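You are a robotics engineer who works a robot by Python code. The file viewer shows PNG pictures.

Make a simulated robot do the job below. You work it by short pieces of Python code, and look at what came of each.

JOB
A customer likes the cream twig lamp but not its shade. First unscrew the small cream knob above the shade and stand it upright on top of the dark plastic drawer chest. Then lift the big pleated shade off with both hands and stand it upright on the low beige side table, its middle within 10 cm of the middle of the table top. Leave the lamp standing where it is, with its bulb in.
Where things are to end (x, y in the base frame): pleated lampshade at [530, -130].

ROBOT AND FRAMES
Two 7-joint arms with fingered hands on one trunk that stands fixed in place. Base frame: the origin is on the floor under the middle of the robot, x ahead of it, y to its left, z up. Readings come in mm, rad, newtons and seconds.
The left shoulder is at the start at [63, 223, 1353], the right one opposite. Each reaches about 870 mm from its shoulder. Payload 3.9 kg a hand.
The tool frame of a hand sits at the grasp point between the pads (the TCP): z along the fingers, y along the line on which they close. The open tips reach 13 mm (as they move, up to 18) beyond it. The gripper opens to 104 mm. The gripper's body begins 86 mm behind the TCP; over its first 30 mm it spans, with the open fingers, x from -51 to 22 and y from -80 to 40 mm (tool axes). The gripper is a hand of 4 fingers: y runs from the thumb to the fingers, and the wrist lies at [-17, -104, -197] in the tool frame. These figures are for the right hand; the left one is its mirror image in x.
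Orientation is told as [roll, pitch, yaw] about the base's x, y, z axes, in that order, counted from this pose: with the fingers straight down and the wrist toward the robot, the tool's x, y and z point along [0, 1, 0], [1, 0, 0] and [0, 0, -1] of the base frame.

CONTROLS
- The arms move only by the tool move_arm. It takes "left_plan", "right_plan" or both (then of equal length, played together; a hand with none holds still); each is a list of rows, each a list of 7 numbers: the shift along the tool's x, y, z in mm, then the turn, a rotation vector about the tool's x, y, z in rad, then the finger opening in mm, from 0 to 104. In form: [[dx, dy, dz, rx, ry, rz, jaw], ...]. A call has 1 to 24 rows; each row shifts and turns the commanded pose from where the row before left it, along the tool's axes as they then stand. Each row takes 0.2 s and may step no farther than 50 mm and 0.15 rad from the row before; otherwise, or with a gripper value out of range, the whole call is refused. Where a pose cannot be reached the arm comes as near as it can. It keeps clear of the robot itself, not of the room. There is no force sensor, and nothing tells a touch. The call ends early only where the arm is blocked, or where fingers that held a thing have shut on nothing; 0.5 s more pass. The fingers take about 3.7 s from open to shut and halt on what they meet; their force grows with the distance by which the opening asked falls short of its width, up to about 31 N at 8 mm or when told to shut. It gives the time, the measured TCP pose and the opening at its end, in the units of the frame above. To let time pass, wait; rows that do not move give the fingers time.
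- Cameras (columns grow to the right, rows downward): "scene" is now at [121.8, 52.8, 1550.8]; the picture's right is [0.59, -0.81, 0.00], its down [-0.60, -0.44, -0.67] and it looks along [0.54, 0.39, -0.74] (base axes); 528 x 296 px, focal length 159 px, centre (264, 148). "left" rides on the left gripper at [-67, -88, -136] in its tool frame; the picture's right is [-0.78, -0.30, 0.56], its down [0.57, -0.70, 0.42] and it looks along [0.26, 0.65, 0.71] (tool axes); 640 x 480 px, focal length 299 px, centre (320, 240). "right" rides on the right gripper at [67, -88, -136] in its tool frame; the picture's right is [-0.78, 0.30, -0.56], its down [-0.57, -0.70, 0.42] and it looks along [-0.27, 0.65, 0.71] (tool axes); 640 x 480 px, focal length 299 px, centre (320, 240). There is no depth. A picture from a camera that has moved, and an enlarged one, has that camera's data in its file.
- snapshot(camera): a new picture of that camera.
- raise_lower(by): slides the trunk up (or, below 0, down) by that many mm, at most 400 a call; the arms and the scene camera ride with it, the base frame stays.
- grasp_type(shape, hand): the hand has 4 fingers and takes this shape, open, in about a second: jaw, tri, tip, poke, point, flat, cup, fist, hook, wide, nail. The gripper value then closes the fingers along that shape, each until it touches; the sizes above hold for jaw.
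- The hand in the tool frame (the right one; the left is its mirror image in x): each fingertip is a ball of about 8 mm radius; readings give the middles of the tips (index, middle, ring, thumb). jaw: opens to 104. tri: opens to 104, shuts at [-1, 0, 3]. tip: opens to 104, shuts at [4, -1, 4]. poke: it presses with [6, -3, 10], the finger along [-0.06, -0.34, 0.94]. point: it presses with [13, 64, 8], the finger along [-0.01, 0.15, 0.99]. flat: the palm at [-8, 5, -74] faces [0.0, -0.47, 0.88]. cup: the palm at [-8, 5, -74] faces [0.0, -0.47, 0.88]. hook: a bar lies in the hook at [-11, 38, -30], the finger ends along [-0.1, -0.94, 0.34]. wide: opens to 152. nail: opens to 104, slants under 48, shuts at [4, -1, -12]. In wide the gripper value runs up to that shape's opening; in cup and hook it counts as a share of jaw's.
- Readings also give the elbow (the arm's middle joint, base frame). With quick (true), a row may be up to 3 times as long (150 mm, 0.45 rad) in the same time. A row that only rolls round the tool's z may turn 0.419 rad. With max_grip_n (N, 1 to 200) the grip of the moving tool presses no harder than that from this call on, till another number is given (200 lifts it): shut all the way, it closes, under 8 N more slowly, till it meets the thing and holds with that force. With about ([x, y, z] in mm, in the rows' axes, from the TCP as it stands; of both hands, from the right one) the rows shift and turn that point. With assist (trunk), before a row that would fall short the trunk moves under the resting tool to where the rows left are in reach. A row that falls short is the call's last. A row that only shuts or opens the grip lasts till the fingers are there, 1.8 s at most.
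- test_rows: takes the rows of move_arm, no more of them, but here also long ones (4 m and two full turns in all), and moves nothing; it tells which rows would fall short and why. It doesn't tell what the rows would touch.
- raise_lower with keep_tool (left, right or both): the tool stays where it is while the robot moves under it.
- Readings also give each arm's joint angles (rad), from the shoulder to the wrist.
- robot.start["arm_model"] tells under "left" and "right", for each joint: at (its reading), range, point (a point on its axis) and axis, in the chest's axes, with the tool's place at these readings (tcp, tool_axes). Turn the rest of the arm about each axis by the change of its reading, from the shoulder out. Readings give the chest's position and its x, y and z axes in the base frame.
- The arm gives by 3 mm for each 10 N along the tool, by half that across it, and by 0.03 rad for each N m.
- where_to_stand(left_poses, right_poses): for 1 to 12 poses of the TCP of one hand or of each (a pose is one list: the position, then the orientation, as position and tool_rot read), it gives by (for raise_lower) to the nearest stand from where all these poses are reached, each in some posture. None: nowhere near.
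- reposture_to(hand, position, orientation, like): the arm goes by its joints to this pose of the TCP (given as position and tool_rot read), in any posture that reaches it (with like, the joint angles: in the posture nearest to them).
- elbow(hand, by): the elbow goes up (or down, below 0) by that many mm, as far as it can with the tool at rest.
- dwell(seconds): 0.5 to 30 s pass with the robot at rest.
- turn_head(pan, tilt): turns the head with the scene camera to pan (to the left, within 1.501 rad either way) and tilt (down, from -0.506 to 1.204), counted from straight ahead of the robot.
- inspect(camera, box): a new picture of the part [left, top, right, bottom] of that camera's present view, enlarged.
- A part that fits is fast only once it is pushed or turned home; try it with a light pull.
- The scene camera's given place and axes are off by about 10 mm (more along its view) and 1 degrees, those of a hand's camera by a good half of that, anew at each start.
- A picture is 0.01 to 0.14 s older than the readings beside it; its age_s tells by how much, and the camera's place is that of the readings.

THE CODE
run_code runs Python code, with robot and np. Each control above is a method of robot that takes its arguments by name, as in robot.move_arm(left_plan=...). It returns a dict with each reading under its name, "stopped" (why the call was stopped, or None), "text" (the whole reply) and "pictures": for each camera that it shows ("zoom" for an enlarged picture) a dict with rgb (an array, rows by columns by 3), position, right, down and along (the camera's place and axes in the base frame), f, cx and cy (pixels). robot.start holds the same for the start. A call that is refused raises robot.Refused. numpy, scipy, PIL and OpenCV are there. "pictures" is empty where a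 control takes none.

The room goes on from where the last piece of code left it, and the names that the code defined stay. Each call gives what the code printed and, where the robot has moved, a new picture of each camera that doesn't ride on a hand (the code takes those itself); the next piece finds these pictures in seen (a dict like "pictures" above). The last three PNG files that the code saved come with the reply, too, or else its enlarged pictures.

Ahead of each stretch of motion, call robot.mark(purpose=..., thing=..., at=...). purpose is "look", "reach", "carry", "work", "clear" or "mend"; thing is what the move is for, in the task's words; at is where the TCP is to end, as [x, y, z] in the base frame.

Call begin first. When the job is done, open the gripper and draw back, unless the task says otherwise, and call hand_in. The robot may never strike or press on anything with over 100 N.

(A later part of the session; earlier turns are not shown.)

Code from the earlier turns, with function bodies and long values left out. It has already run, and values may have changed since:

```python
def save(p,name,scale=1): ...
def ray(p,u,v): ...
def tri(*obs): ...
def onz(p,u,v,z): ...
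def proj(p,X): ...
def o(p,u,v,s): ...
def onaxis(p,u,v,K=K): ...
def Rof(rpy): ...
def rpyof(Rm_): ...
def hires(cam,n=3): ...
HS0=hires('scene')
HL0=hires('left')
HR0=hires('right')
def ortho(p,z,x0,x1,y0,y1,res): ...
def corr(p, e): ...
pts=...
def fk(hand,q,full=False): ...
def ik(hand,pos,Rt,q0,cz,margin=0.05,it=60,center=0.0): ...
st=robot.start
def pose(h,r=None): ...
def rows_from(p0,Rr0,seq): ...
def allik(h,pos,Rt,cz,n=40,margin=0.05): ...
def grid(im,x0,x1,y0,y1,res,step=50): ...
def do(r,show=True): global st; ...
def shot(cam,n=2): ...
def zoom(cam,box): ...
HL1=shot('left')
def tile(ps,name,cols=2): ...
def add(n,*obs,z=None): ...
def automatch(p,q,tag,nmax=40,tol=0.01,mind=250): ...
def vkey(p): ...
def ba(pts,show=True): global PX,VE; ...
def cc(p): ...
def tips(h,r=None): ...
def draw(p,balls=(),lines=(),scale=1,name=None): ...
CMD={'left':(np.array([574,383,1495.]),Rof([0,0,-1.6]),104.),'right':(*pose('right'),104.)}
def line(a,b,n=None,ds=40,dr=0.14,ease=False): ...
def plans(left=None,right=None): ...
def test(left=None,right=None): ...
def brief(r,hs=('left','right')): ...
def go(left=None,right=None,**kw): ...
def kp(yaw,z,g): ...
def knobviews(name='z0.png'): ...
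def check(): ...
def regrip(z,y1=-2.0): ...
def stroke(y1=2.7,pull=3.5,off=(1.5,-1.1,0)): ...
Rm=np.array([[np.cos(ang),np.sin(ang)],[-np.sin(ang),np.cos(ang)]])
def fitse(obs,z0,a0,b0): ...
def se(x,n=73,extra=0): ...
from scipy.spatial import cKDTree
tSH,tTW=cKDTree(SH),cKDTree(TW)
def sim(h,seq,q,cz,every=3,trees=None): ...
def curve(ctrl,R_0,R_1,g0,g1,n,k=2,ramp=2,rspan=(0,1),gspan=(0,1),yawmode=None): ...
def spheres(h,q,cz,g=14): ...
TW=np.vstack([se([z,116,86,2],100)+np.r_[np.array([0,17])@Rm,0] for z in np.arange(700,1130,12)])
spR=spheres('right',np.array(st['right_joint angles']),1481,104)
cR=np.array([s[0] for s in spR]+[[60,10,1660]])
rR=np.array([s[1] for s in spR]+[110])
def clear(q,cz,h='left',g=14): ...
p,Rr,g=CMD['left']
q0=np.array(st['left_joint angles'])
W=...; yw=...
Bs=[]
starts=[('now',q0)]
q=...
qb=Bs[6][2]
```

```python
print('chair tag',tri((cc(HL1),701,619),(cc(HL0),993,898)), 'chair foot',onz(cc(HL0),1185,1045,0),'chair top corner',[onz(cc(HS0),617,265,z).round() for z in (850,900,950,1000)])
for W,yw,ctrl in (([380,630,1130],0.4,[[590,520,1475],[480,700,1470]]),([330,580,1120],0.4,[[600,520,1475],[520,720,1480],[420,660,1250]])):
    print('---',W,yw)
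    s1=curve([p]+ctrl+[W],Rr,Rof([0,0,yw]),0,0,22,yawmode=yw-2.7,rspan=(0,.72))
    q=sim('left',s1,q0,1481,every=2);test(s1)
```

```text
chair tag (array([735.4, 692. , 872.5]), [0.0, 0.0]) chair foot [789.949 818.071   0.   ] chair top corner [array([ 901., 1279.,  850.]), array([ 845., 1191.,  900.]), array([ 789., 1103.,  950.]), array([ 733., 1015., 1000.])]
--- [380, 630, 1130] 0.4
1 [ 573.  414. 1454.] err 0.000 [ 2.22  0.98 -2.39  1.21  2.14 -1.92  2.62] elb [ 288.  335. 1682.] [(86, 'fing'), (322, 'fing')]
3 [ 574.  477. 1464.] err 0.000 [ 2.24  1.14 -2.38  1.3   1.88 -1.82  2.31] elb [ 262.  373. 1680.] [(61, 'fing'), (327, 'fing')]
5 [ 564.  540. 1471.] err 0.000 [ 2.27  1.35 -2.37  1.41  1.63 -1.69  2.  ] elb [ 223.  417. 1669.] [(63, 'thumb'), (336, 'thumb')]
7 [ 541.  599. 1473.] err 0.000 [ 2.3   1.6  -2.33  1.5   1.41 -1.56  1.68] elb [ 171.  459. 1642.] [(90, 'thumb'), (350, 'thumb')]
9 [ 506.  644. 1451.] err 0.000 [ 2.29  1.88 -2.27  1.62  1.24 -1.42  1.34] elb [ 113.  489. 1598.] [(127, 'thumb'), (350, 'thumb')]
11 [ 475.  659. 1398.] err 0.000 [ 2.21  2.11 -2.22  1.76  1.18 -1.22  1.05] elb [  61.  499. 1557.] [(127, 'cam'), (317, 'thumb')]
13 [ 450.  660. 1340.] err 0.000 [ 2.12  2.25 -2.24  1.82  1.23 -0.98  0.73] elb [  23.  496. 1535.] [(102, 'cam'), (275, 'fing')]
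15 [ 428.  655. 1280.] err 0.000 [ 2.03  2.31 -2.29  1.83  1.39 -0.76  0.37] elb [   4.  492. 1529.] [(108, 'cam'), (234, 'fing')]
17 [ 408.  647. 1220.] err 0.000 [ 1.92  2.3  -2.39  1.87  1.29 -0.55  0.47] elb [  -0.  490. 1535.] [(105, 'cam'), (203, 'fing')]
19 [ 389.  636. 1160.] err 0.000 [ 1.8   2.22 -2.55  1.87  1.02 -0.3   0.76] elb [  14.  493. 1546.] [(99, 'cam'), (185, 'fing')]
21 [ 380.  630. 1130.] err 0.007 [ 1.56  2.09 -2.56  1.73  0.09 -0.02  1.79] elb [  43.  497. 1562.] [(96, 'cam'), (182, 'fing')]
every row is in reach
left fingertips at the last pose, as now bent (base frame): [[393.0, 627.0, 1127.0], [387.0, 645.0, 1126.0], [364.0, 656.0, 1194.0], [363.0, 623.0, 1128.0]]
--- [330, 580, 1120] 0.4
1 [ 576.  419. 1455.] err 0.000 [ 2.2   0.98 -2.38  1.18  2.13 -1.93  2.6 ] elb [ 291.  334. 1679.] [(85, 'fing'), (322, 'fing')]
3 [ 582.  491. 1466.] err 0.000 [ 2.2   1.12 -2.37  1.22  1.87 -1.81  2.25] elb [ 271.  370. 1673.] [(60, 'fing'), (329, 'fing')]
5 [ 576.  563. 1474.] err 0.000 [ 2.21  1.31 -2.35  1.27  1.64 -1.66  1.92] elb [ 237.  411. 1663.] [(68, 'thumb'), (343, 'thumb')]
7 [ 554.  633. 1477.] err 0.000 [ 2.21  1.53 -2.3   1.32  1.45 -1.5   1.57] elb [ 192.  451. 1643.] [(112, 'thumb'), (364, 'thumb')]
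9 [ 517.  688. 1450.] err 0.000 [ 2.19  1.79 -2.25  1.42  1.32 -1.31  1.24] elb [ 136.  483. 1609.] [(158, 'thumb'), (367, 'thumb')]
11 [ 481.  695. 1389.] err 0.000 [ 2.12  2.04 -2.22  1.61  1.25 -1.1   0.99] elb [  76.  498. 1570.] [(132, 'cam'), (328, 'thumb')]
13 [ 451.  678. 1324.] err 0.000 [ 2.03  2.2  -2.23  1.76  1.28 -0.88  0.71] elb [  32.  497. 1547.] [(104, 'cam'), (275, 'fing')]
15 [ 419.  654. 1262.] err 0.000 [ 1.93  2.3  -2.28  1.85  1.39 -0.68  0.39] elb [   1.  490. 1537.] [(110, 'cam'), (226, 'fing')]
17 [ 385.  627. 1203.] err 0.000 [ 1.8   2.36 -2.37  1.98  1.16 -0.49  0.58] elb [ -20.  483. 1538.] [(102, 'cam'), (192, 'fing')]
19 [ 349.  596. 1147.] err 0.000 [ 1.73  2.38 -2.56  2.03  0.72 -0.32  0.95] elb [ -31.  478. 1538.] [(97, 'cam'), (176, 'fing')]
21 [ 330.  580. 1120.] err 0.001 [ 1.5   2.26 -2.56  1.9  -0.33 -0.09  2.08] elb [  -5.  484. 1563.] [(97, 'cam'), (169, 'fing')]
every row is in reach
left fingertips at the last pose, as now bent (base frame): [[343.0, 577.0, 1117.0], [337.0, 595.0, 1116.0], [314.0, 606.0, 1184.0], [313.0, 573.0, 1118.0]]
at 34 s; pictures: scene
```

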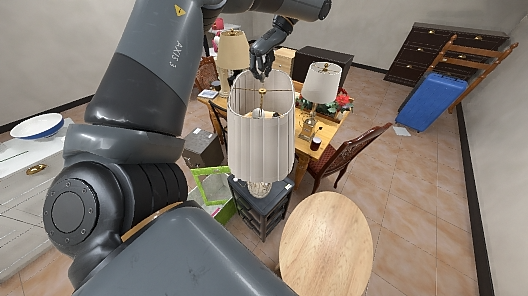

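```python
def swivel(h,q,cz,dz):
    p_,R_=fk(h,q);p_=p_+[0,0,cz];z0=fk(h,q,True)[2][3][2]
    for i in range(400):
        a,b,P,A=fk(h,q,True)
        if (P[3][2]-z0)/dz>=1:break
        J=np.vstack([np.cross(A,a-P).T/300,A.T]);n=np.linalg.svd(J)[2][-1]
        if (fk(h,q+.01*n,True)[2][3][2]-P[3][2])*dz<0:n=-n
        q,e=ik(h,p_,R_,q+.03*n,cz,margin=.01,it=6)
    return q
A=[510,630,1440];ya=0.7
s1=curve([p,[585,500,1470],[560,590,1470],A],Rr,Rof([0,0,ya]),0,0,14,yawmode=ya-2.7)
qa=sim('left',s1,q0,1481,every=3);test(s1)
for dz in(-150,-220):
    print('--- elbow',dz)
    q=swivel('left',qa,1481,dz);sim('left',s1[-1:],q,1481)
    W=np.array([300,540,1100.]);yw=0.7
    s2=curve([A,[430,670,1340],[340,600,1200],W],Rof([0,0,ya]),Rof([0,0,yw]),0,0,12)
    q=sim('left',s2,q,1481,every=3)
    s3=curve([W-[0,0,330],[310,380,775],[360,255,775],[415,268,760]],Rof([0,0,yw]),Rof([0,0,1.8]),0,0,12)
    sim('left',s3+[(np.array([432,281,726.]),Rof([0,0,1.8]),26)],q,1481-330,every=2)
```

```text
2 [ 574.  428. 1456.] err 0.000 [ 2.24  1.04 -2.38  1.28  2.04 -1.88  2.51] elb [ 278.  348. 1684.] [(80, 'fing'), (322, 'fing')]
5 [ 578.  497. 1466.] err 0.000 [ 2.27  1.27 -2.35  1.43  1.7  -1.71  2.1 ] elb [ 237.  400. 1676.] [(58, 'fing'), (330, 'fing')]
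8 [ 566.  564. 1469.] err 0.000 [ 2.27  1.57 -2.29  1.55  1.41 -1.52  1.65] elb [ 181.  454. 1645.] [(65, 'thumb'), (338, 'thumb')]
11 [ 526.  616. 1449.] err 0.000 [ 2.24  1.9  -2.19  1.68  1.27 -1.31  1.15] elb [ 109.  491. 1595.] [(98, 'thumb'), (336, 'thumb')]
13 [ 510.  630. 1440.] err 0.000 [ 2.21  2.02 -2.13  1.69  1.35 -1.17  0.79] elb [  81.  497. 1576.] [(108, 'fing'), (335, 'fing')]
every row is in reach
left fingertips at the last pose, as now bent (base frame): [[523.0, 631.0, 1437.0], [512.0, 646.0, 1436.0], [488.0, 650.0, 1504.0], [496.0, 618.0, 1438.0]]
--- elbow -150
0 [ 510.  630. 1440.] err 0.000 [ 2.6   2.05 -2.48  1.67  1.29 -1.22  0.78] elb [  83.  499. 1563.] [(108, 'fing'), (335, 'fing')]
2 [ 459.  649. 1374.] err 0.000 [ 2.42  2.29 -2.36  1.82  1.15 -1.17  0.74] elb [  34.  499. 1511.] [(115, 'cam'), (294, 'fing')]
5 [ 386.  636. 1271.] err 0.000 [ 2.13  2.54 -2.36  2.04  0.97 -0.97  0.79] elb [ -40.  473. 1481.] [(89, 'cam'), (235, 'fing')]
8 [ 330.  581. 1169.] err 0.000 [ 1.78  2.54 -2.54  2.2   0.53 -0.63  1.24] elb [ -69.  459. 1519.] [(74, 'cam'), (185, 'fing')]
11 [ 300.  540. 1100.] err 0.000 [ 1.35  2.23 -2.55  2.12 -0.25 -0.47  2.25] elb [   1.  484. 1573.] [(64, 'cam'), (172, 'fing')]
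1 [302. 507. 771.] err 0.000 [ 1.24  2.15 -2.44  2.28 -0.09 -0.73  2.34] elb [  24.  490. 1247.] [(135, 'fore'), (124, 'cam')]
3 [309. 441. 773.] err 0.000 [ 1.19  1.99 -2.36  2.45  0.07 -1.08  2.5 ] elb [  69.  500. 1235.] [(101, 'fore'), (100, 'cam')]
5 [319. 375. 774.] err 0.028 [ 1.47  1.66 -2.56  2.5   0.35 -1.34  2.81] elb [ 164.  494. 1221.] [(54, 'fore'), (87, 'cam')]
7 [337. 312. 775.] err 0.022 [ 1.16  1.43 -2.01  2.5   0.7  -1.62  2.99] elb [ 218.  479. 1170.] [(22, 'fore'), (81, 'fing')]
9 [383. 267. 768.] err 0.000 [ 0.73  1.19 -1.38  2.32  0.84 -1.91  2.99] elb [ 225.  462. 1075.] [(43, 'fore'), (59, 'fing')]
11 [415. 268. 760.] err 0.013 [ 0.63  1.06 -1.18  2.14  0.88 -2.    2.99] elb [ 226.  445. 1038.] [(59, 'fore'), (35, 'fing')]
12 [432. 281. 726.] err 0.000 [ 0.63  1.01 -1.22  2.01  0.83 -1.92  2.95] elb [ 230.  437. 1028.] [(73, 'fore'), (16, 'fing')]
--- elbow -220
0 [ 510.  630. 1440.] err 0.000 [ 2.6   2.05 -2.48  1.67  1.29 -1.22  0.78] elb [  83.  499. 1563.] [(108, 'fing'), (335, 'fing')]
2 [ 459.  649. 1374.] err 0.000 [ 2.42  2.29 -2.36  1.82  1.15 -1.17  0.74] elb [  34.  499. 1511.] [(115, 'cam'), (294, 'fing')]
5 [ 386.  636. 1271.] err 0.000 [ 2.13  2.54 -2.36  2.04  0.97 -0.97  0.79] elb [ -40.  473. 1481.] [(89, 'cam'), (235, 'fing')]
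8 [ 330.  581. 1169.] err 0.000 [ 1.78  2.54 -2.54  2.2   0.53 -0.63  1.24] elb [ -69.  459. 1519.] [(74, 'cam'), (185, 'fing')]
11 [ 300.  540. 1100.] err 0.000 [ 1.35  2.23 -2.55  2.12 -0.25 -0.47  2.25] elb [   1.  484. 1573.] [(64, 'cam'), (172, 'fing')]
1 [302. 507. 771.] err 0.000 [ 1.24  2.15 -2.44  2.28 -0.09 -0.73  2.34] elb [  24.  490. 1247.] [(135, 'fore'), (124, 'cam')]
3 [309. 441. 773.] err 0.000 [ 1.19  1.99 -2.36  2.45  0.07 -1.08  2.5 ] elb [  69.  500. 1235.] [(101, 'fore'), (100, 'cam')]
5 [319. 375. 774.] err 0.028 [ 1.47  1.66 -2.56  2.5   0.35 -1.34  2.81] elb [ 164.  494. 1221.] [(54, 'fore'), (87, 'cam')]
7 [337. 312. 775.] err 0.022 [ 1.16  1.43 -2.01  2.5   0.7  -1.62  2.99] elb [ 218.  479. 1170.] [(22, 'fore'), (81, 'fing')]
9 [383. 267. 768.] err 0.000 [ 0.73  1.19 -1.38  2.32  0.84 -1.91  2.99] elb [ 225.  462. 1075.] [(43, 'fore'), (59, 'fing')]
11 [415. 268. 760.] err 0.013 [ 0.63  1.06 -1.18  2.14  0.88 -2.    2.99] elb [ 226.  445. 1038.] [(59, 'fore'), (35, 'fing')]
12 [432. 281. 726.] err 0.000 [ 0.63  1.01 -1.22  2.01  0.83 -1.92  2.95] elb [ 230.  437. 1028.] [(73, 'fore'), (16, 'fing')]
at 34 s; pictures: scene
```

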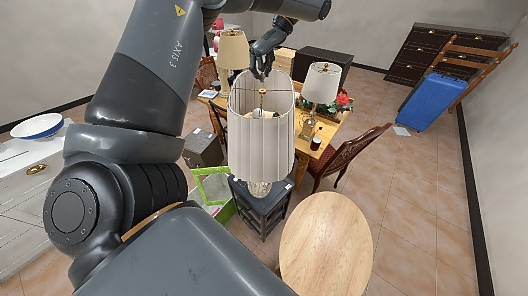

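```python
A=[600,530,1450];ya=0.6
s1=curve([p,[595,450,1455],A],Rr,Rof([0,0,ya]),0,0,15,yawmode=ya-2.7)
qa=sim('left',s1,q0,1481,every=3);test(s1)
for dz in(-150,-220):
    print('--- elbow',dz)
    q=swivel('left',qa,1481,dz);sim('left',s1[-1:],q,1481)
    W=np.array([300,540,1100.]);yw=0.6
    s2=curve([A,[480,640,1450],[340,600,1250],W],Rof([0,0,ya]),Rof([0,0,yw]),0,0,14)
    q=sim('left',s2,q,1481,every=3)
    s3=curve([W-[0,0,300],[310,380,785],[360,255,775],[415,268,760]],Rof([0,0,yw]),Rof([0,0,1.8]),0,0,12)
    sim('left',s3+[(np.array([432,281,726.]),Rof([0,0,1.8]),26)],q,1481-300,every=2)
```

```text
2 [ 576.  405. 1450.] err 0.000 [ 2.24  1.01 -2.37  1.3   2.08 -1.88  2.56] elb [ 283.  339. 1686.] [(93, 'fing'), (320, 'fing')]
5 [ 586.  438. 1452.] err 0.000 [ 2.27  1.18 -2.33  1.49  1.78 -1.73  2.24] elb [ 252.  380. 1683.] [(69, 'fing'), (317, 'fing')]
8 [ 593.  472. 1452.] err 0.000 [ 2.26  1.4  -2.27  1.63  1.52 -1.55  1.88] elb [ 215.  425. 1664.] [(48, 'fing'), (315, 'fing')]
11 [ 598.  507. 1451.] err 0.000 [ 2.2   1.6  -2.18  1.68  1.37 -1.34  1.45] elb [ 178.  459. 1636.] [(43, 'fing'), (315, 'fing')]
14 [ 600.  530. 1450.] err 0.000 [ 2.13  1.72 -2.08  1.65  1.44 -1.11  0.94] elb [ 153.  476. 1617.] [(42, 'fing'), (315, 'fing')]
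every row is in reach
left fingertips at the last pose, as now bent (base frame): [[613.0, 530.0, 1447.0], [603.0, 546.0, 1446.0], [579.0, 553.0, 1514.0], [585.0, 520.0, 1448.0]]
--- elbow -150
0 [ 600.  530. 1450.] err 0.000 [ 0.7   1.35 -0.19  1.58  0.97 -1.6   0.76] elb [ 201.  486. 1468.] [(42, 'fing'), (315, 'fing')]
2 [ 531.  586. 1440.] err 0.000 [ 0.22  1.48  0.21  1.69  1.1  -1.52  0.69] elb [ 126.  509. 1471.] [(63, 'fing'), (317, 'fing')]
5 [ 427.  623. 1371.] err 0.000 [-0.3   1.19  0.72  1.92  0.99 -1.52  0.54] elb [  36.  498. 1392.] [(117, 'cam'), (285, 'fing')]
8 [ 358.  597. 1260.] err 0.000 [-0.55  0.84  0.71  2.17  0.8  -1.37  0.5 ] elb [ -47.  443. 1329.] [(88, 'cam'), (215, 'fing')]
11 [ 312.  556. 1140.] err 0.000 [-0.7   0.55  0.5   2.24  0.52 -1.12  0.47] elb [-103.  371. 1294.] [(80, 'cam'), (176, 'fing')]
13 [ 300.  540. 1100.] err 0.000 [-0.73  0.46  0.41  2.21  0.42 -1.04  0.45] elb [-111.  345. 1283.] [(75, 'cam'), (168, 'fing')]
1 [302. 507. 797.] err 0.000 [-0.67  0.32  0.31  2.27  0.12 -1.16  0.66] elb [-101.  307.  957.] [(128, 'fore'), (134, 'cam')]
3 [309. 441. 791.] err 0.000 [-0.63  0.14  0.1   2.32 -0.26 -1.3   0.89] elb [-87. 254. 935.] [(103, 'fore'), (107, 'cam')]
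5 [319. 375. 785.] err 0.000 [-0.57 -0.01 -0.11  2.28 -0.6  -1.45  1.12] elb [-66. 209. 922.] [(98, 'fore'), (98, 'fing')]
7 [338. 311. 779.] err 0.000 [-0.47 -0.13 -0.26  2.16 -0.84 -1.61  1.34] elb [-32. 172. 912.] [(102, 'fore'), (84, 'fing')]
9 [383. 267. 769.] err 0.000 [-0.25 -0.24 -0.25  1.92 -0.94 -1.76  1.56] elb [ 32. 146. 903.] [(106, 'fore'), (59, 'fing')]
11 [415. 268. 760.] err 0.000 [-0.06 -0.28 -0.12  1.73 -0.93 -1.85  1.72] elb [ 84. 140. 903.] [(109, 'fore'), (37, 'fing')]
12 [432. 281. 726.] err 0.000 [-0.01 -0.24 -0.07  1.61 -0.87 -1.78  1.78] elb [ 97. 152. 901.] [(143, 'fore'), (16, 'fing')]
--- elbow -220
0 [ 600.  530. 1450.] err 0.000 [ 0.76  0.93  0.14  1.52  0.5  -1.83  0.49] elb [ 265.  430. 1397.] [(42, 'fing'), (278, 'upper')]
2 [ 531.  586. 1440.] err 0.000 [ 0.54  1.    0.36  1.64  0.58 -1.85  0.39] elb [ 214.  457. 1378.] [(63, 'fing'), (299, 'upper')]
5 [ 427.  623. 1371.] err 0.000 [ 0.12  0.87  0.7   1.9   0.63 -1.81  0.28] elb [ 122.  455. 1314.] [(117, 'cam'), (285, 'fing')]
8 [ 358.  597. 1260.] err 0.000 [-0.21  0.56  0.76  2.16  0.56 -1.63  0.22] elb [  29.  392. 1248.] [(88, 'cam'), (215, 'fing')]
11 [ 312.  556. 1140.] err 0.000 [-0.44  0.24  0.62  2.23  0.4  -1.33  0.14] elb [ -41.  303. 1223.] [(80, 'cam'), (176, 'fing')]
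13 [ 300.  540. 1100.] err 0.000 [-0.5   0.15  0.56  2.21  0.34 -1.22  0.11] elb [ -55.  273. 1222.] [(75, 'cam'), (168, 'fing')]
1 [302. 507. 797.] err 0.000 [-0.47 -0.    0.46  2.27  0.03 -1.25  0.32] elb [-44. 229. 912.] [(128, 'fore'), (134, 'cam')]
3 [309. 441. 791.] err 0.000 [-0.49 -0.21  0.24  2.31 -0.38 -1.26  0.56] elb [-36. 164. 915.] [(103, 'fore'), (107, 'cam')]
5 [319. 375. 785.] err 0.000 [-0.53 -0.33 -0.    2.26 -0.74 -1.3   0.87] elb [-33. 122. 927.] [(98, 'fore'), (98, 'fing')]
7 [338. 311. 779.] err 0.000 [-0.5  -0.36 -0.19  2.14 -0.97 -1.46  1.22] elb [-22. 112. 927.] [(102, 'fore'), (84, 'fing')]
9 [383. 267. 769.] err 0.000 [-0.27 -0.37 -0.18  1.9  -1.04 -1.67  1.5 ] elb [ 34. 114. 914.] [(106, 'fore'), (59, 'fing')]
11 [415. 268. 760.] err 0.000 [-0.06 -0.35 -0.07  1.73 -1.   -1.8   1.68] elb [ 85. 123. 909.] [(109, 'fore'), (37, 'fing')]
12 [432. 281. 726.] err 0.000 [-0.   -0.29 -0.02  1.6  -0.93 -1.74  1.75] elb [ 99. 139. 904.] [(143, 'fore'), (16, 'fing')]
at 34 s; pictures: scene
```

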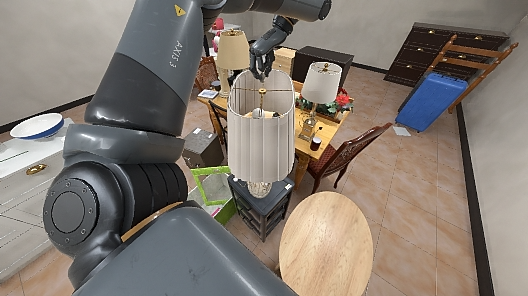

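```python
A=[590,520,1455];ya=0.6
s1=curve([p,[588,450,1460],A],Rr,Rof([0,0,ya]),0,0,15,yawmode=ya-2.7)
robot.mark(purpose='carry',thing='small cream knob',at=[432,281,726])
r=go(s1)
if not r['stopped']:
    brief(do(robot.elbow(hand='left',by=float(1460-st['left_elbow'][2])),False),['left'])
    W=np.array([295,535,1100.]);yw=0.6
    s2=curve([A,[480,630,1455],[340,600,1250],W],Rof([0,0,ya]),Rof([0,0,yw]),0,0,14)
    q=sim('left',s2,np.array(st['left_joint angles']),1481,every=2);test(s2)
```

```text
t 37.6 stopped None chest [2.0, 1.5, 1481.7]
  left [589.3, 518.8, 1456.4] [0.004, -0.008, 0.605] 13.4 [[-8.1, 12.4, 4.2], [10.5, 12.0, 4.2], [29.9, -4.1, -63.7], [-0.5, -18.3, 2.7]] 
     q [2.159, 1.766, -2.082, 1.726, 1.403, -1.154, 0.974] elbow [141.6, 482.4, 1615.5]
  ! left joints allow a turn about the tool's z of: [1.745, -1.92]
t 40.6 stopped None chest [-1.1, 1.2, 1482.8]
  left [589.6, 518.5, 1456.1] [-0.002, 0.003, 0.602] 13.9 [[-8.1, 12.4, 4.2], [10.5, 12.0, 4.2], [29.9, -4.1, -63.7], [-0.5, -18.3, 2.7]] 
     q [0.654, 1.314, -0.103, 1.646, 0.935, -1.665, 0.771] elbow [200.1, 482.8, 1454.5]
1 [ 557.  551. 1453.] err 0.000 [ 0.47  1.39  0.05  1.68  1.   -1.62  0.73] elb [ 165.  499. 1459.] [(46, 'fing'), (320, 'fing')]
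3 [ 488.  600. 1428.] err 0.000 [ 0.03  1.36  0.48  1.78  1.03 -1.59  0.62] elb [ 100.  508. 1434.] [(87, 'fing'), (314, 'fing')]
5 [ 423.  617. 1371.] err 0.000 [-0.25  1.13  0.71  1.95  0.94 -1.57  0.52] elb [  42.  493. 1377.] [(115, 'cam'), (282, 'fing')]
7 [ 375.  604. 1296.] err 0.000 [-0.44  0.9   0.74  2.12  0.83 -1.48  0.49] elb [ -16.  458. 1332.] [(88, 'cam'), (234, 'fing')]
9 [ 338.  581. 1218.] err 0.000 [-0.59  0.69  0.66  2.23  0.69 -1.32  0.46] elb [ -66.  411. 1302.] [(87, 'cam'), (195, 'fing')]
11 [ 308.  552. 1140.] err 0.000 [-0.69  0.5   0.51  2.25  0.5  -1.15  0.43] elb [-101.  359. 1284.] [(81, 'cam'), (176, 'fing')]
13 [ 295.  535. 1100.] err 0.000 [-0.72  0.4   0.43  2.23  0.4  -1.06  0.4 ] elb [-111.  331. 1275.] [(77, 'cam'), (169, 'fing')]
every row is in reach
left fingertips at the last pose, as now bent (base frame): [[309.0, 535.0, 1096.0], [298.0, 551.0, 1096.0], [274.0, 557.0, 1164.0], [280.0, 525.0, 1098.0]]
at 41 s; pictures: scene
```

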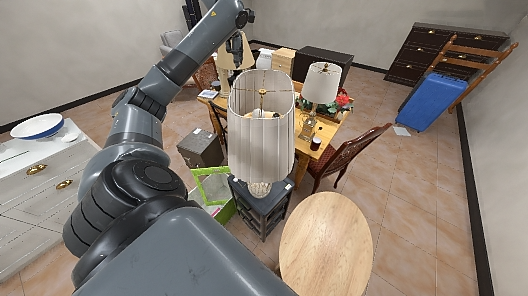

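```python
robot.mark(purpose='carry',thing='small cream knob',at=[432,281,726])
r=go(s2)
HL5=shot('left')
if not r['stopped']:
    brief(do(robot.raise_lower(by=-300),False))
    for h in CMD:CMD[h]=(CMD[h][0]-[0,0,300],)+CMD[h][1:]
HL6=shot('left');HS6=shot('scene',3);HR6=shot('right')
save(HL6,'z0.png');save(HS6,'z1.png');save(HL5,'z2.png')
```

```text
t 43.9 stopped None chest [-1.4, 1.3, 1482.8]
  left [294.6, 539.5, 1100.6] [-0.002, 0.001, 0.602] 15.3 [[-8.1, 12.2, 2.8], [10.2, 10.7, 3.0], [29.9, -4.1, -63.7], [-0.5, -18.3, 2.7]] 
     q [-0.668, 0.333, 0.463, 2.222, 0.398, -1.094, 0.321] elbow [-100.4, 315.3, 1262.2]
  ! left joints allow a turn about the tool's z of: [3.84, -3.84]
t 48.2 stopped None chest [-0.1, -0.1, 1180.9]
  left [293.9, 539.0, 801.5] [0.0, 0.001, 0.602] 15.3 [[-8.1, 12.2, 2.8], [10.2, 10.7, 3.0], [29.9, -4.1, -63.7], [-0.5, -18.3, 2.7]] 
     q [-0.674, 0.346, 0.461, 2.225, 0.401, -1.094, 0.333] elbow [-102.3, 317.6, 961.3]
  right [552.8, -25.1, 1445.2] [-0.001, 0.0, 0.0] 103.7 [[12.1, 59.5, 3.5], [-10.0, 59.9, 4.1], [-34.4, 58.6, 0.2], [-0.3, -60.0, 0.5]] 
     q [2.374, 0.801, -1.36, 1.213, 1.766, -1.709, 0.949] elbow [265.9, -262.5, 1436.6]
at 48 s; pictures: scene, z0.png, z1.png, z2.png
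```

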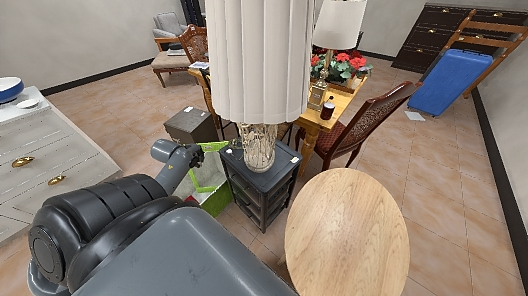

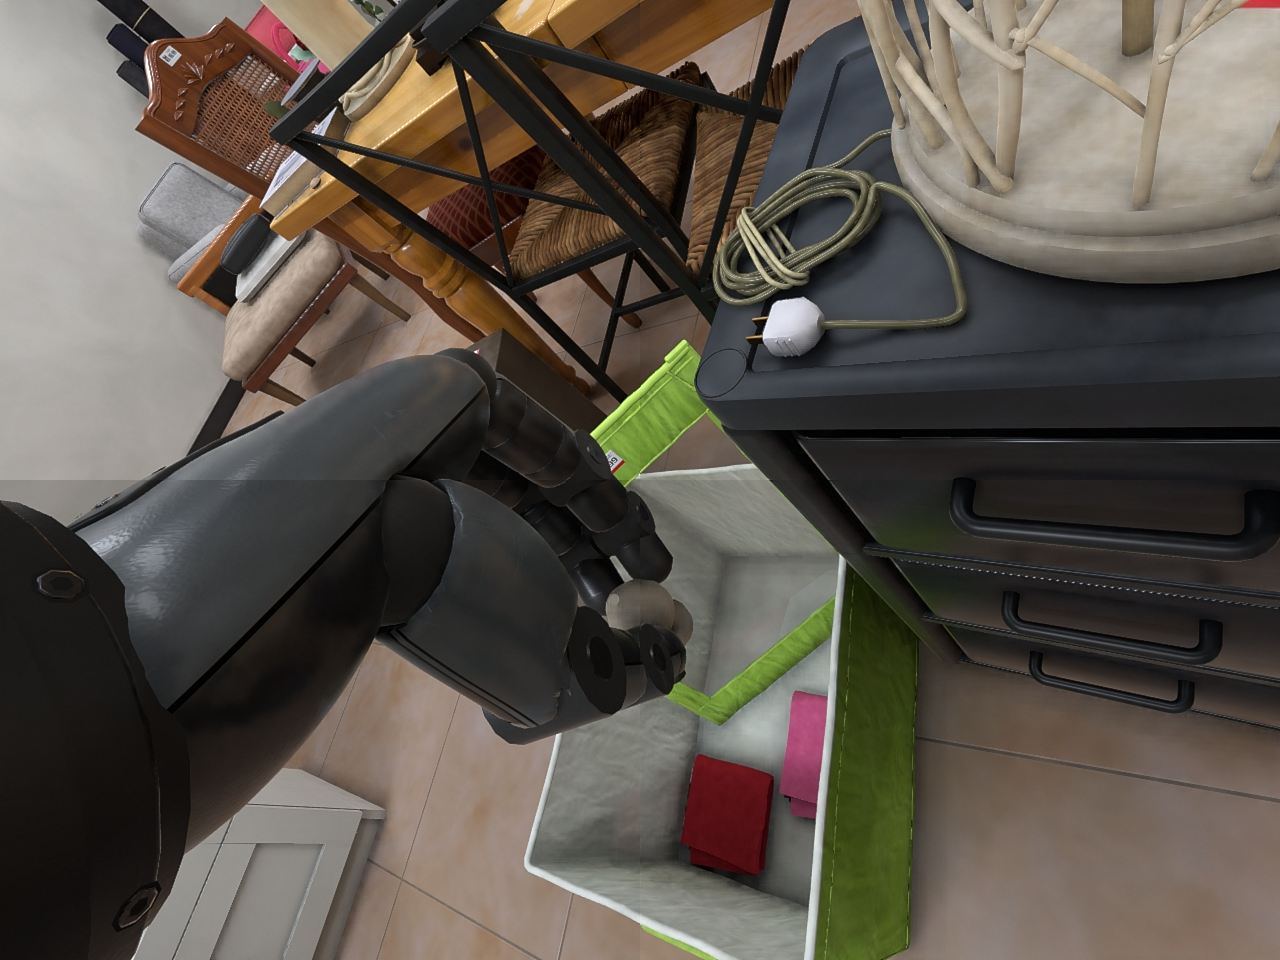

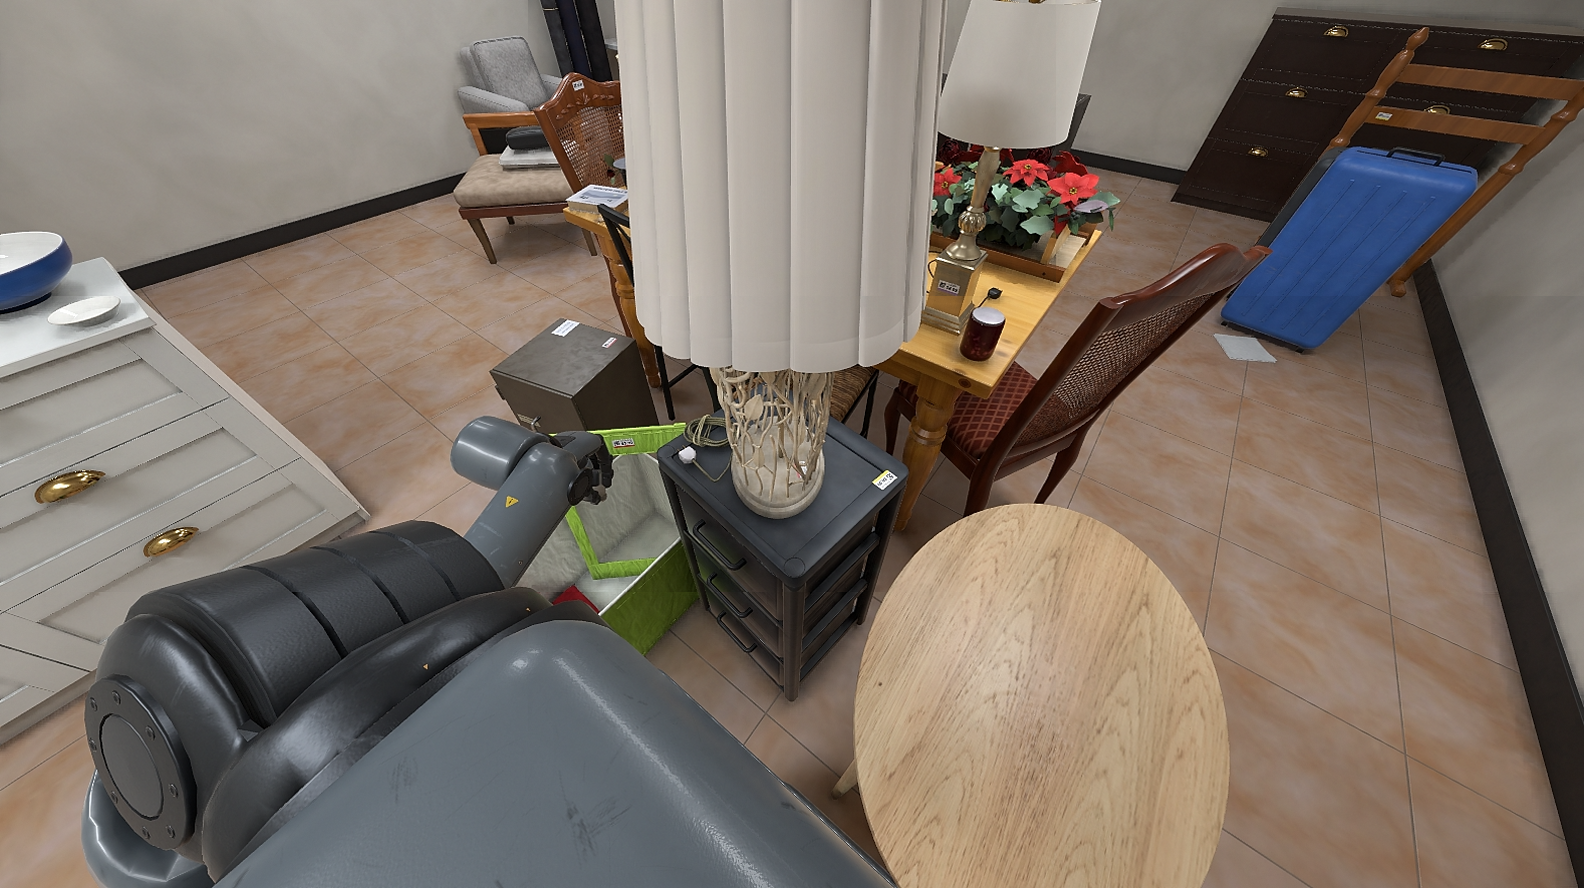

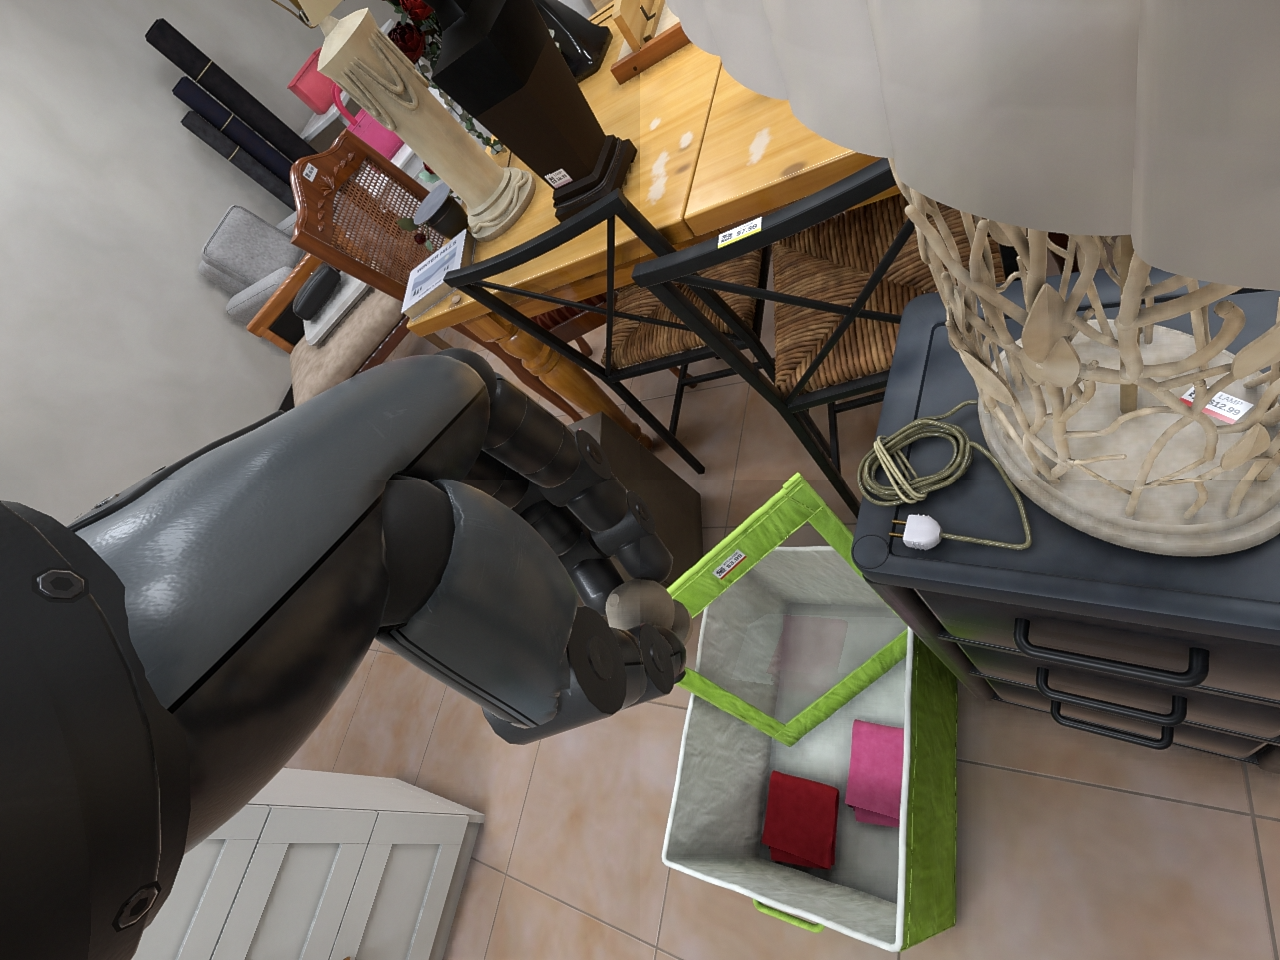

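```python
zj=zoom('scene',[218,140,308,200]);save(zj,'z0.png',3)
add('c2',(HL6,721,373),(HL5,870,551),(HS6,669,453));add('c1',(HS6,794.5,566));add('x1',(HL5,1243,762),(HS6,767,712));add('knot',(HS6,879.5,684))
add('x2',(HL6,401,878),(HL5,506,876),z=0)
print(automatch(HL5,HL6,'l56',25,tol=.004),automatch(HS0,HS6,'s06',25,tol=.003),automatch(HR0,HR6,'r06',25,tol=.003))
E=ba(pts)
def sync(h):
    p,Rr=pose(h);pf,Rf=fk(h,st[h+'_joint angles']);print('sync',h,CMD[h][0],p,pf+st['chest position'],rpyof(CMD[h][1]),rpyof(Rr));CMD[h]=(p,Rr,CMD[h][2])
sync('left')
s3=curve([CMD['left'][0],[310,380,790],[355,255,780],[412,266,765]],CMD['left'][1],Rof([0,0,1.8]),0,0,12)
sim('left',s3,np.array(st['left_joint angles']),1181,every=2);test(s3+[(np.array([432,281,724.]),Rof([0,0,1.85]),0)])
```

```text
21 25 25
cost 126.35502326254044 336
[[  0.008   0.001  -0.01    6.295   8.685 -13.951]
 [  0.005  -0.013  -0.006   3.758  -0.357 -11.669]
 [ -0.009   0.      0.002  -2.499   0.396  -7.298]]
[[0.002 0.002 0.002 1.425 2.407 2.269]
 [0.002 0.001 0.002 1.54  1.202 1.964]
 [0.002 0.002 0.002 2.209 1.943 2.173]]
scene [-0.12   0.187  0.023 -0.05   0.204  0.163]
left [ 0.042  0.52  -0.157 -0.388 -0.436 -0.151]
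right [ 0.222 -0.376  0.49  -0.267 -0.243 -0.077]
left [ 0.369 -1.431 -0.485  0.091 -0.21   0.291]
left [ 0.144 -0.031 -0.338  0.515 -0.361  0.27 ]
scene [ 0.267  0.005  0.017  0.001 -0.132 -0.068]
left [ 0.02   0.478  0.709  0.295  0.313 -0.527]
left [-0.151 -0.152  0.4   -0.115  0.529 -0.008]
scene [ 0.221 -0.168  0.017  0.126  0.013 -0.143]
left [ 0.001  0.303  0.083 -0.401  0.253  0.22 ]
left [-0.321  0.014 -0.356  0.127 -0.1   -0.234]
scene [-0.315 -0.017 -0.126 -0.014  0.002 -0.002]
right [-0.955  0.28  -0.18   0.084  0.314 -0.122]
right [ 0.531  0.101 -0.272  0.101 -0.058  0.113]
p1 [3012.6 -463.9    0.9] [7.5 7.2 2. ] 0.8
p2 [3102.  -637.3    1.7] [7.3 7.5 2. ] 2.2
p3 [2936.9 -731.2    0.6] [6.9 7.2 2. ] 0.8
p4 [2831.7 -553.4    0.6] [6.4 6.8 2. ] 1.5
fin2 [1122.5  329.9 1340.3] [3.9 1.9 3. ] 2.0
tip [ 568.   381.1 1421.5] [0.4 0.4 2.6] 2.4
hub [ 568.1  380.9 1384.7] [0.4 0.4 2.6] 0.6
spR [ 630.8  286.9 1389.8] [1.5 1.  2.9] 0.3
spF [ 718.2  480.2 1391.1] [3.4 2.4 2.9] 0.6
c1 [409.9 247.4 695.6] [0.7 0.6 3.1] 1.9
c2 [456.6 588.7 698.1] [0.8 0.7 2.9] 2.3
t1 [631.5 235.2 696.6] [1.5 1.2 4.6] 0.0
t3 [668.8 203.9 694.9] [1.7 1.2 4.6] 0.0
knot [368.4  55.9 615.4] [1.1 0.9 3.3] 1.1
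dress [4791.5  -13.    10.3] [65.3 12.2 23.9] 0.9
ytab [954.7 149.4 747.8] [3.7 1.8 6.3] 0.7
x1 [333.9 274.   -0.3] [1.2 1.2 2. ] 5.3
h1 [4719.1 -315.2  997.2] [100.7  14.6  15.9] 0.1
h2 [4805.6 -970.   982.7] [100.6  26.   15.5] 0.4
safe1 [ 507.9 1521.   400.4] [ 4.8 14.7 15.2] 2.2
safe2 [ 581.2 1205.2  399.1] [ 4.7  9.8 13.6] 1.6
green [366.4 990.2 566.4] [2.1 5.  8.2] 0.8
sn [ 557.2  373.3 1384.1] [0.4 0.4 2.6] 2.0
sl [ 561.   391.8 1384.9] [0.4 0.4 2.6] 0.6
spL [ 506.1  474.2 1390.3] [0.6 0.6 2.8] 0.5
spN [ 418.7  282.  1390.7] [0.8 0.9 2.9] 0.3
x2 [-105.9 1603.2    0.3] [3.8 4.8 2. ] 2.0
sync left [295. 535. 800.] [293.9 539.  801.5] [293.741 539.14  800.383] [0.  0.  0.6] [0.    0.001 0.602]
1 [297. 506. 799.] err 0.000 [-0.63  0.2   0.35  2.29  0.1  -1.19  0.54] elb [-89. 279. 941.] [(129, 'fore'), (138, 'cam')]
3 [306. 440. 794.] err 0.000 [-0.6   0.02  0.14  2.33 -0.3  -1.3   0.77] elb [-75. 222. 926.] [(102, 'fore'), (110, 'cam')]
5 [317. 375. 789.] err 0.000 [-0.57 -0.12 -0.08  2.29 -0.65 -1.41  1.02] elb [-57. 176. 922.] [(94, 'fore'), (100, 'cam')]
7 [335. 311. 784.] err 0.000 [-0.49 -0.23 -0.24  2.17 -0.9  -1.56  1.28] elb [-30. 146. 918.] [(99, 'fore'), (87, 'fing')]
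9 [380. 266. 773.] err 0.000 [-0.27 -0.3  -0.23  1.93 -0.99 -1.73  1.52] elb [ 30. 130. 908.] [(102, 'fore'), (62, 'fing')]
11 [412. 266. 765.] err 0.000 [-0.07 -0.32 -0.11  1.75 -0.97 -1.83  1.69] elb [ 82. 130. 906.] [(104, 'fore'), (41, 'fing')]
every row is in reach
left fingertips at the last pose, as now bent (base frame): [[436.0, 294.0, 720.0], [418.0, 288.0, 720.0], [404.0, 269.0, 787.0], [437.0, 263.0, 721.0]]
at 48 s; pictures: scene, z0.png
```

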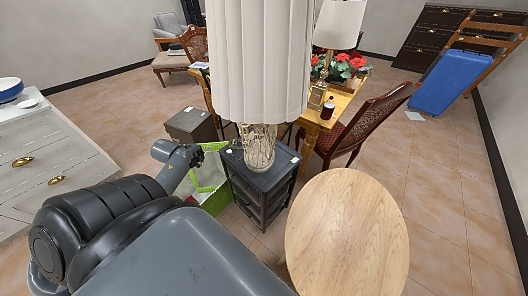

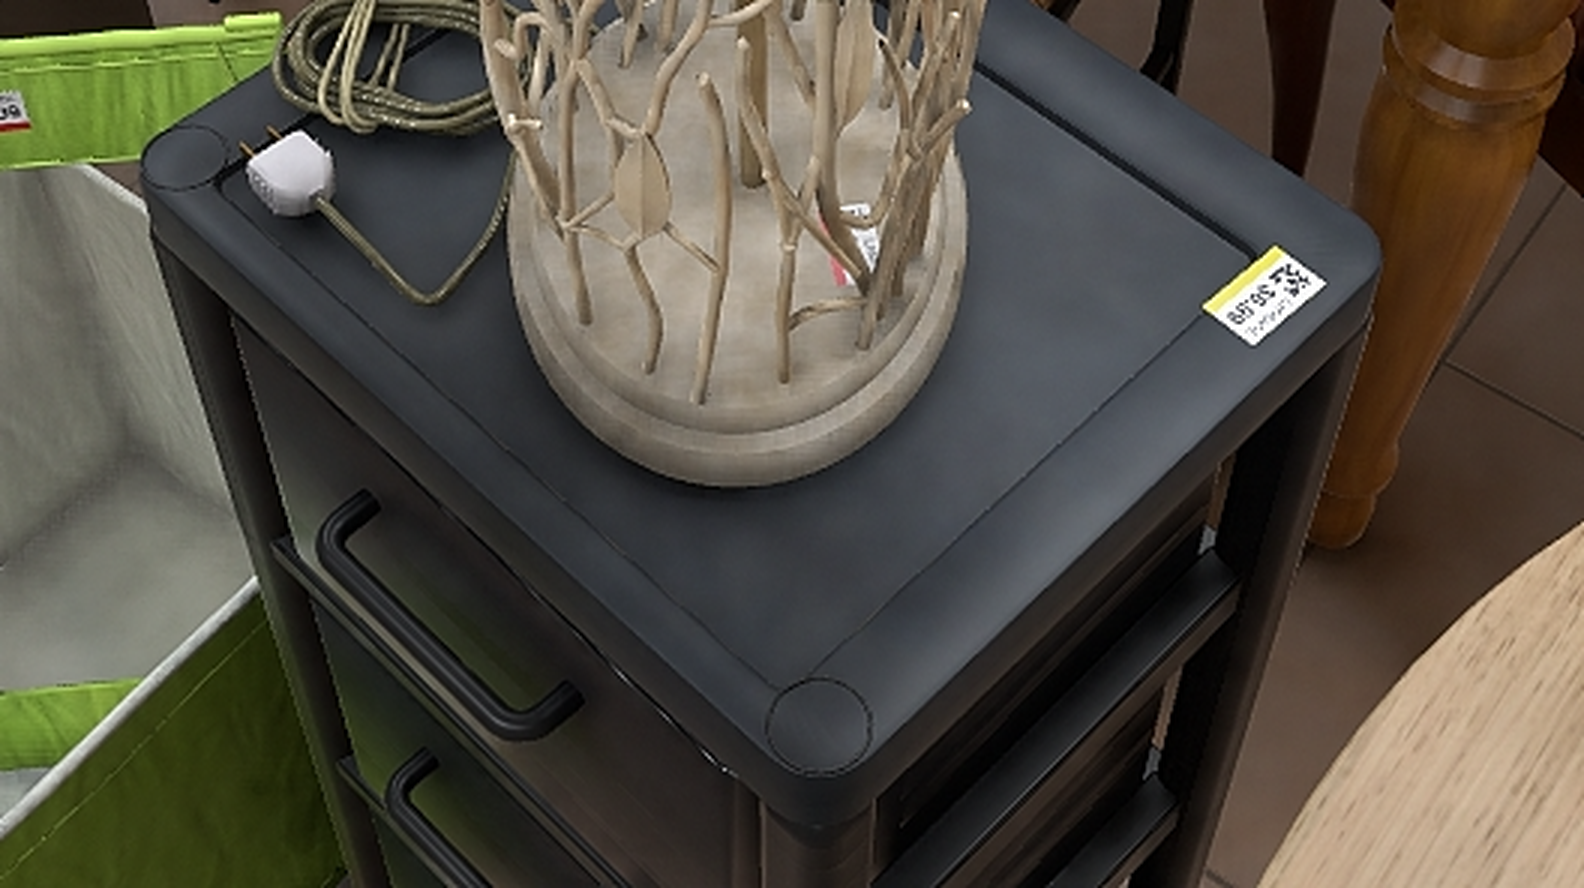

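```python
pts['x1'][0][:]=[ob for ob in pts['x1'][0] if ob[0] is not HL5]
s3=curve([CMD['left'][0],[310,380,790],[355,255,778],[420,271,756]],CMD['left'][1],Rof([0,0,1.85]),0,0,12)
robot.mark(purpose='carry',thing='small cream knob',at=[432,281,724])
go(s3)
HL7=shot('left');save(HL7,'z0.png');zl=zoom('scene',[228,160,308,205]);save(zl,'z1.png',3);zm=zoom('left',[290,240,450,360]);zn=zoom('left',[265,255,372,335]);tile([zm,zn],'z2.png')
```

```text
t 51.0 stopped None chest [0.3, -0.1, 1180.5]
  left [423.2, 271.1, 754.6] [0.003, -0.002, 1.847] 14.8 [[-7.9, 12.0, 3.6], [10.2, 10.7, 3.0], [29.9, -4.1, -63.7], [-0.5, -18.3, 2.7]] 
     q [-0.003, -0.038, -0.265, 1.723, -0.648, -2.018, 1.915] elbow [101.1, 205.0, 895.2]
  ! left joints allow a turn about the tool's z of: [6.109, 0.0]
at 51 s; pictures: scene, z0.png, z1.png, z2.png
```

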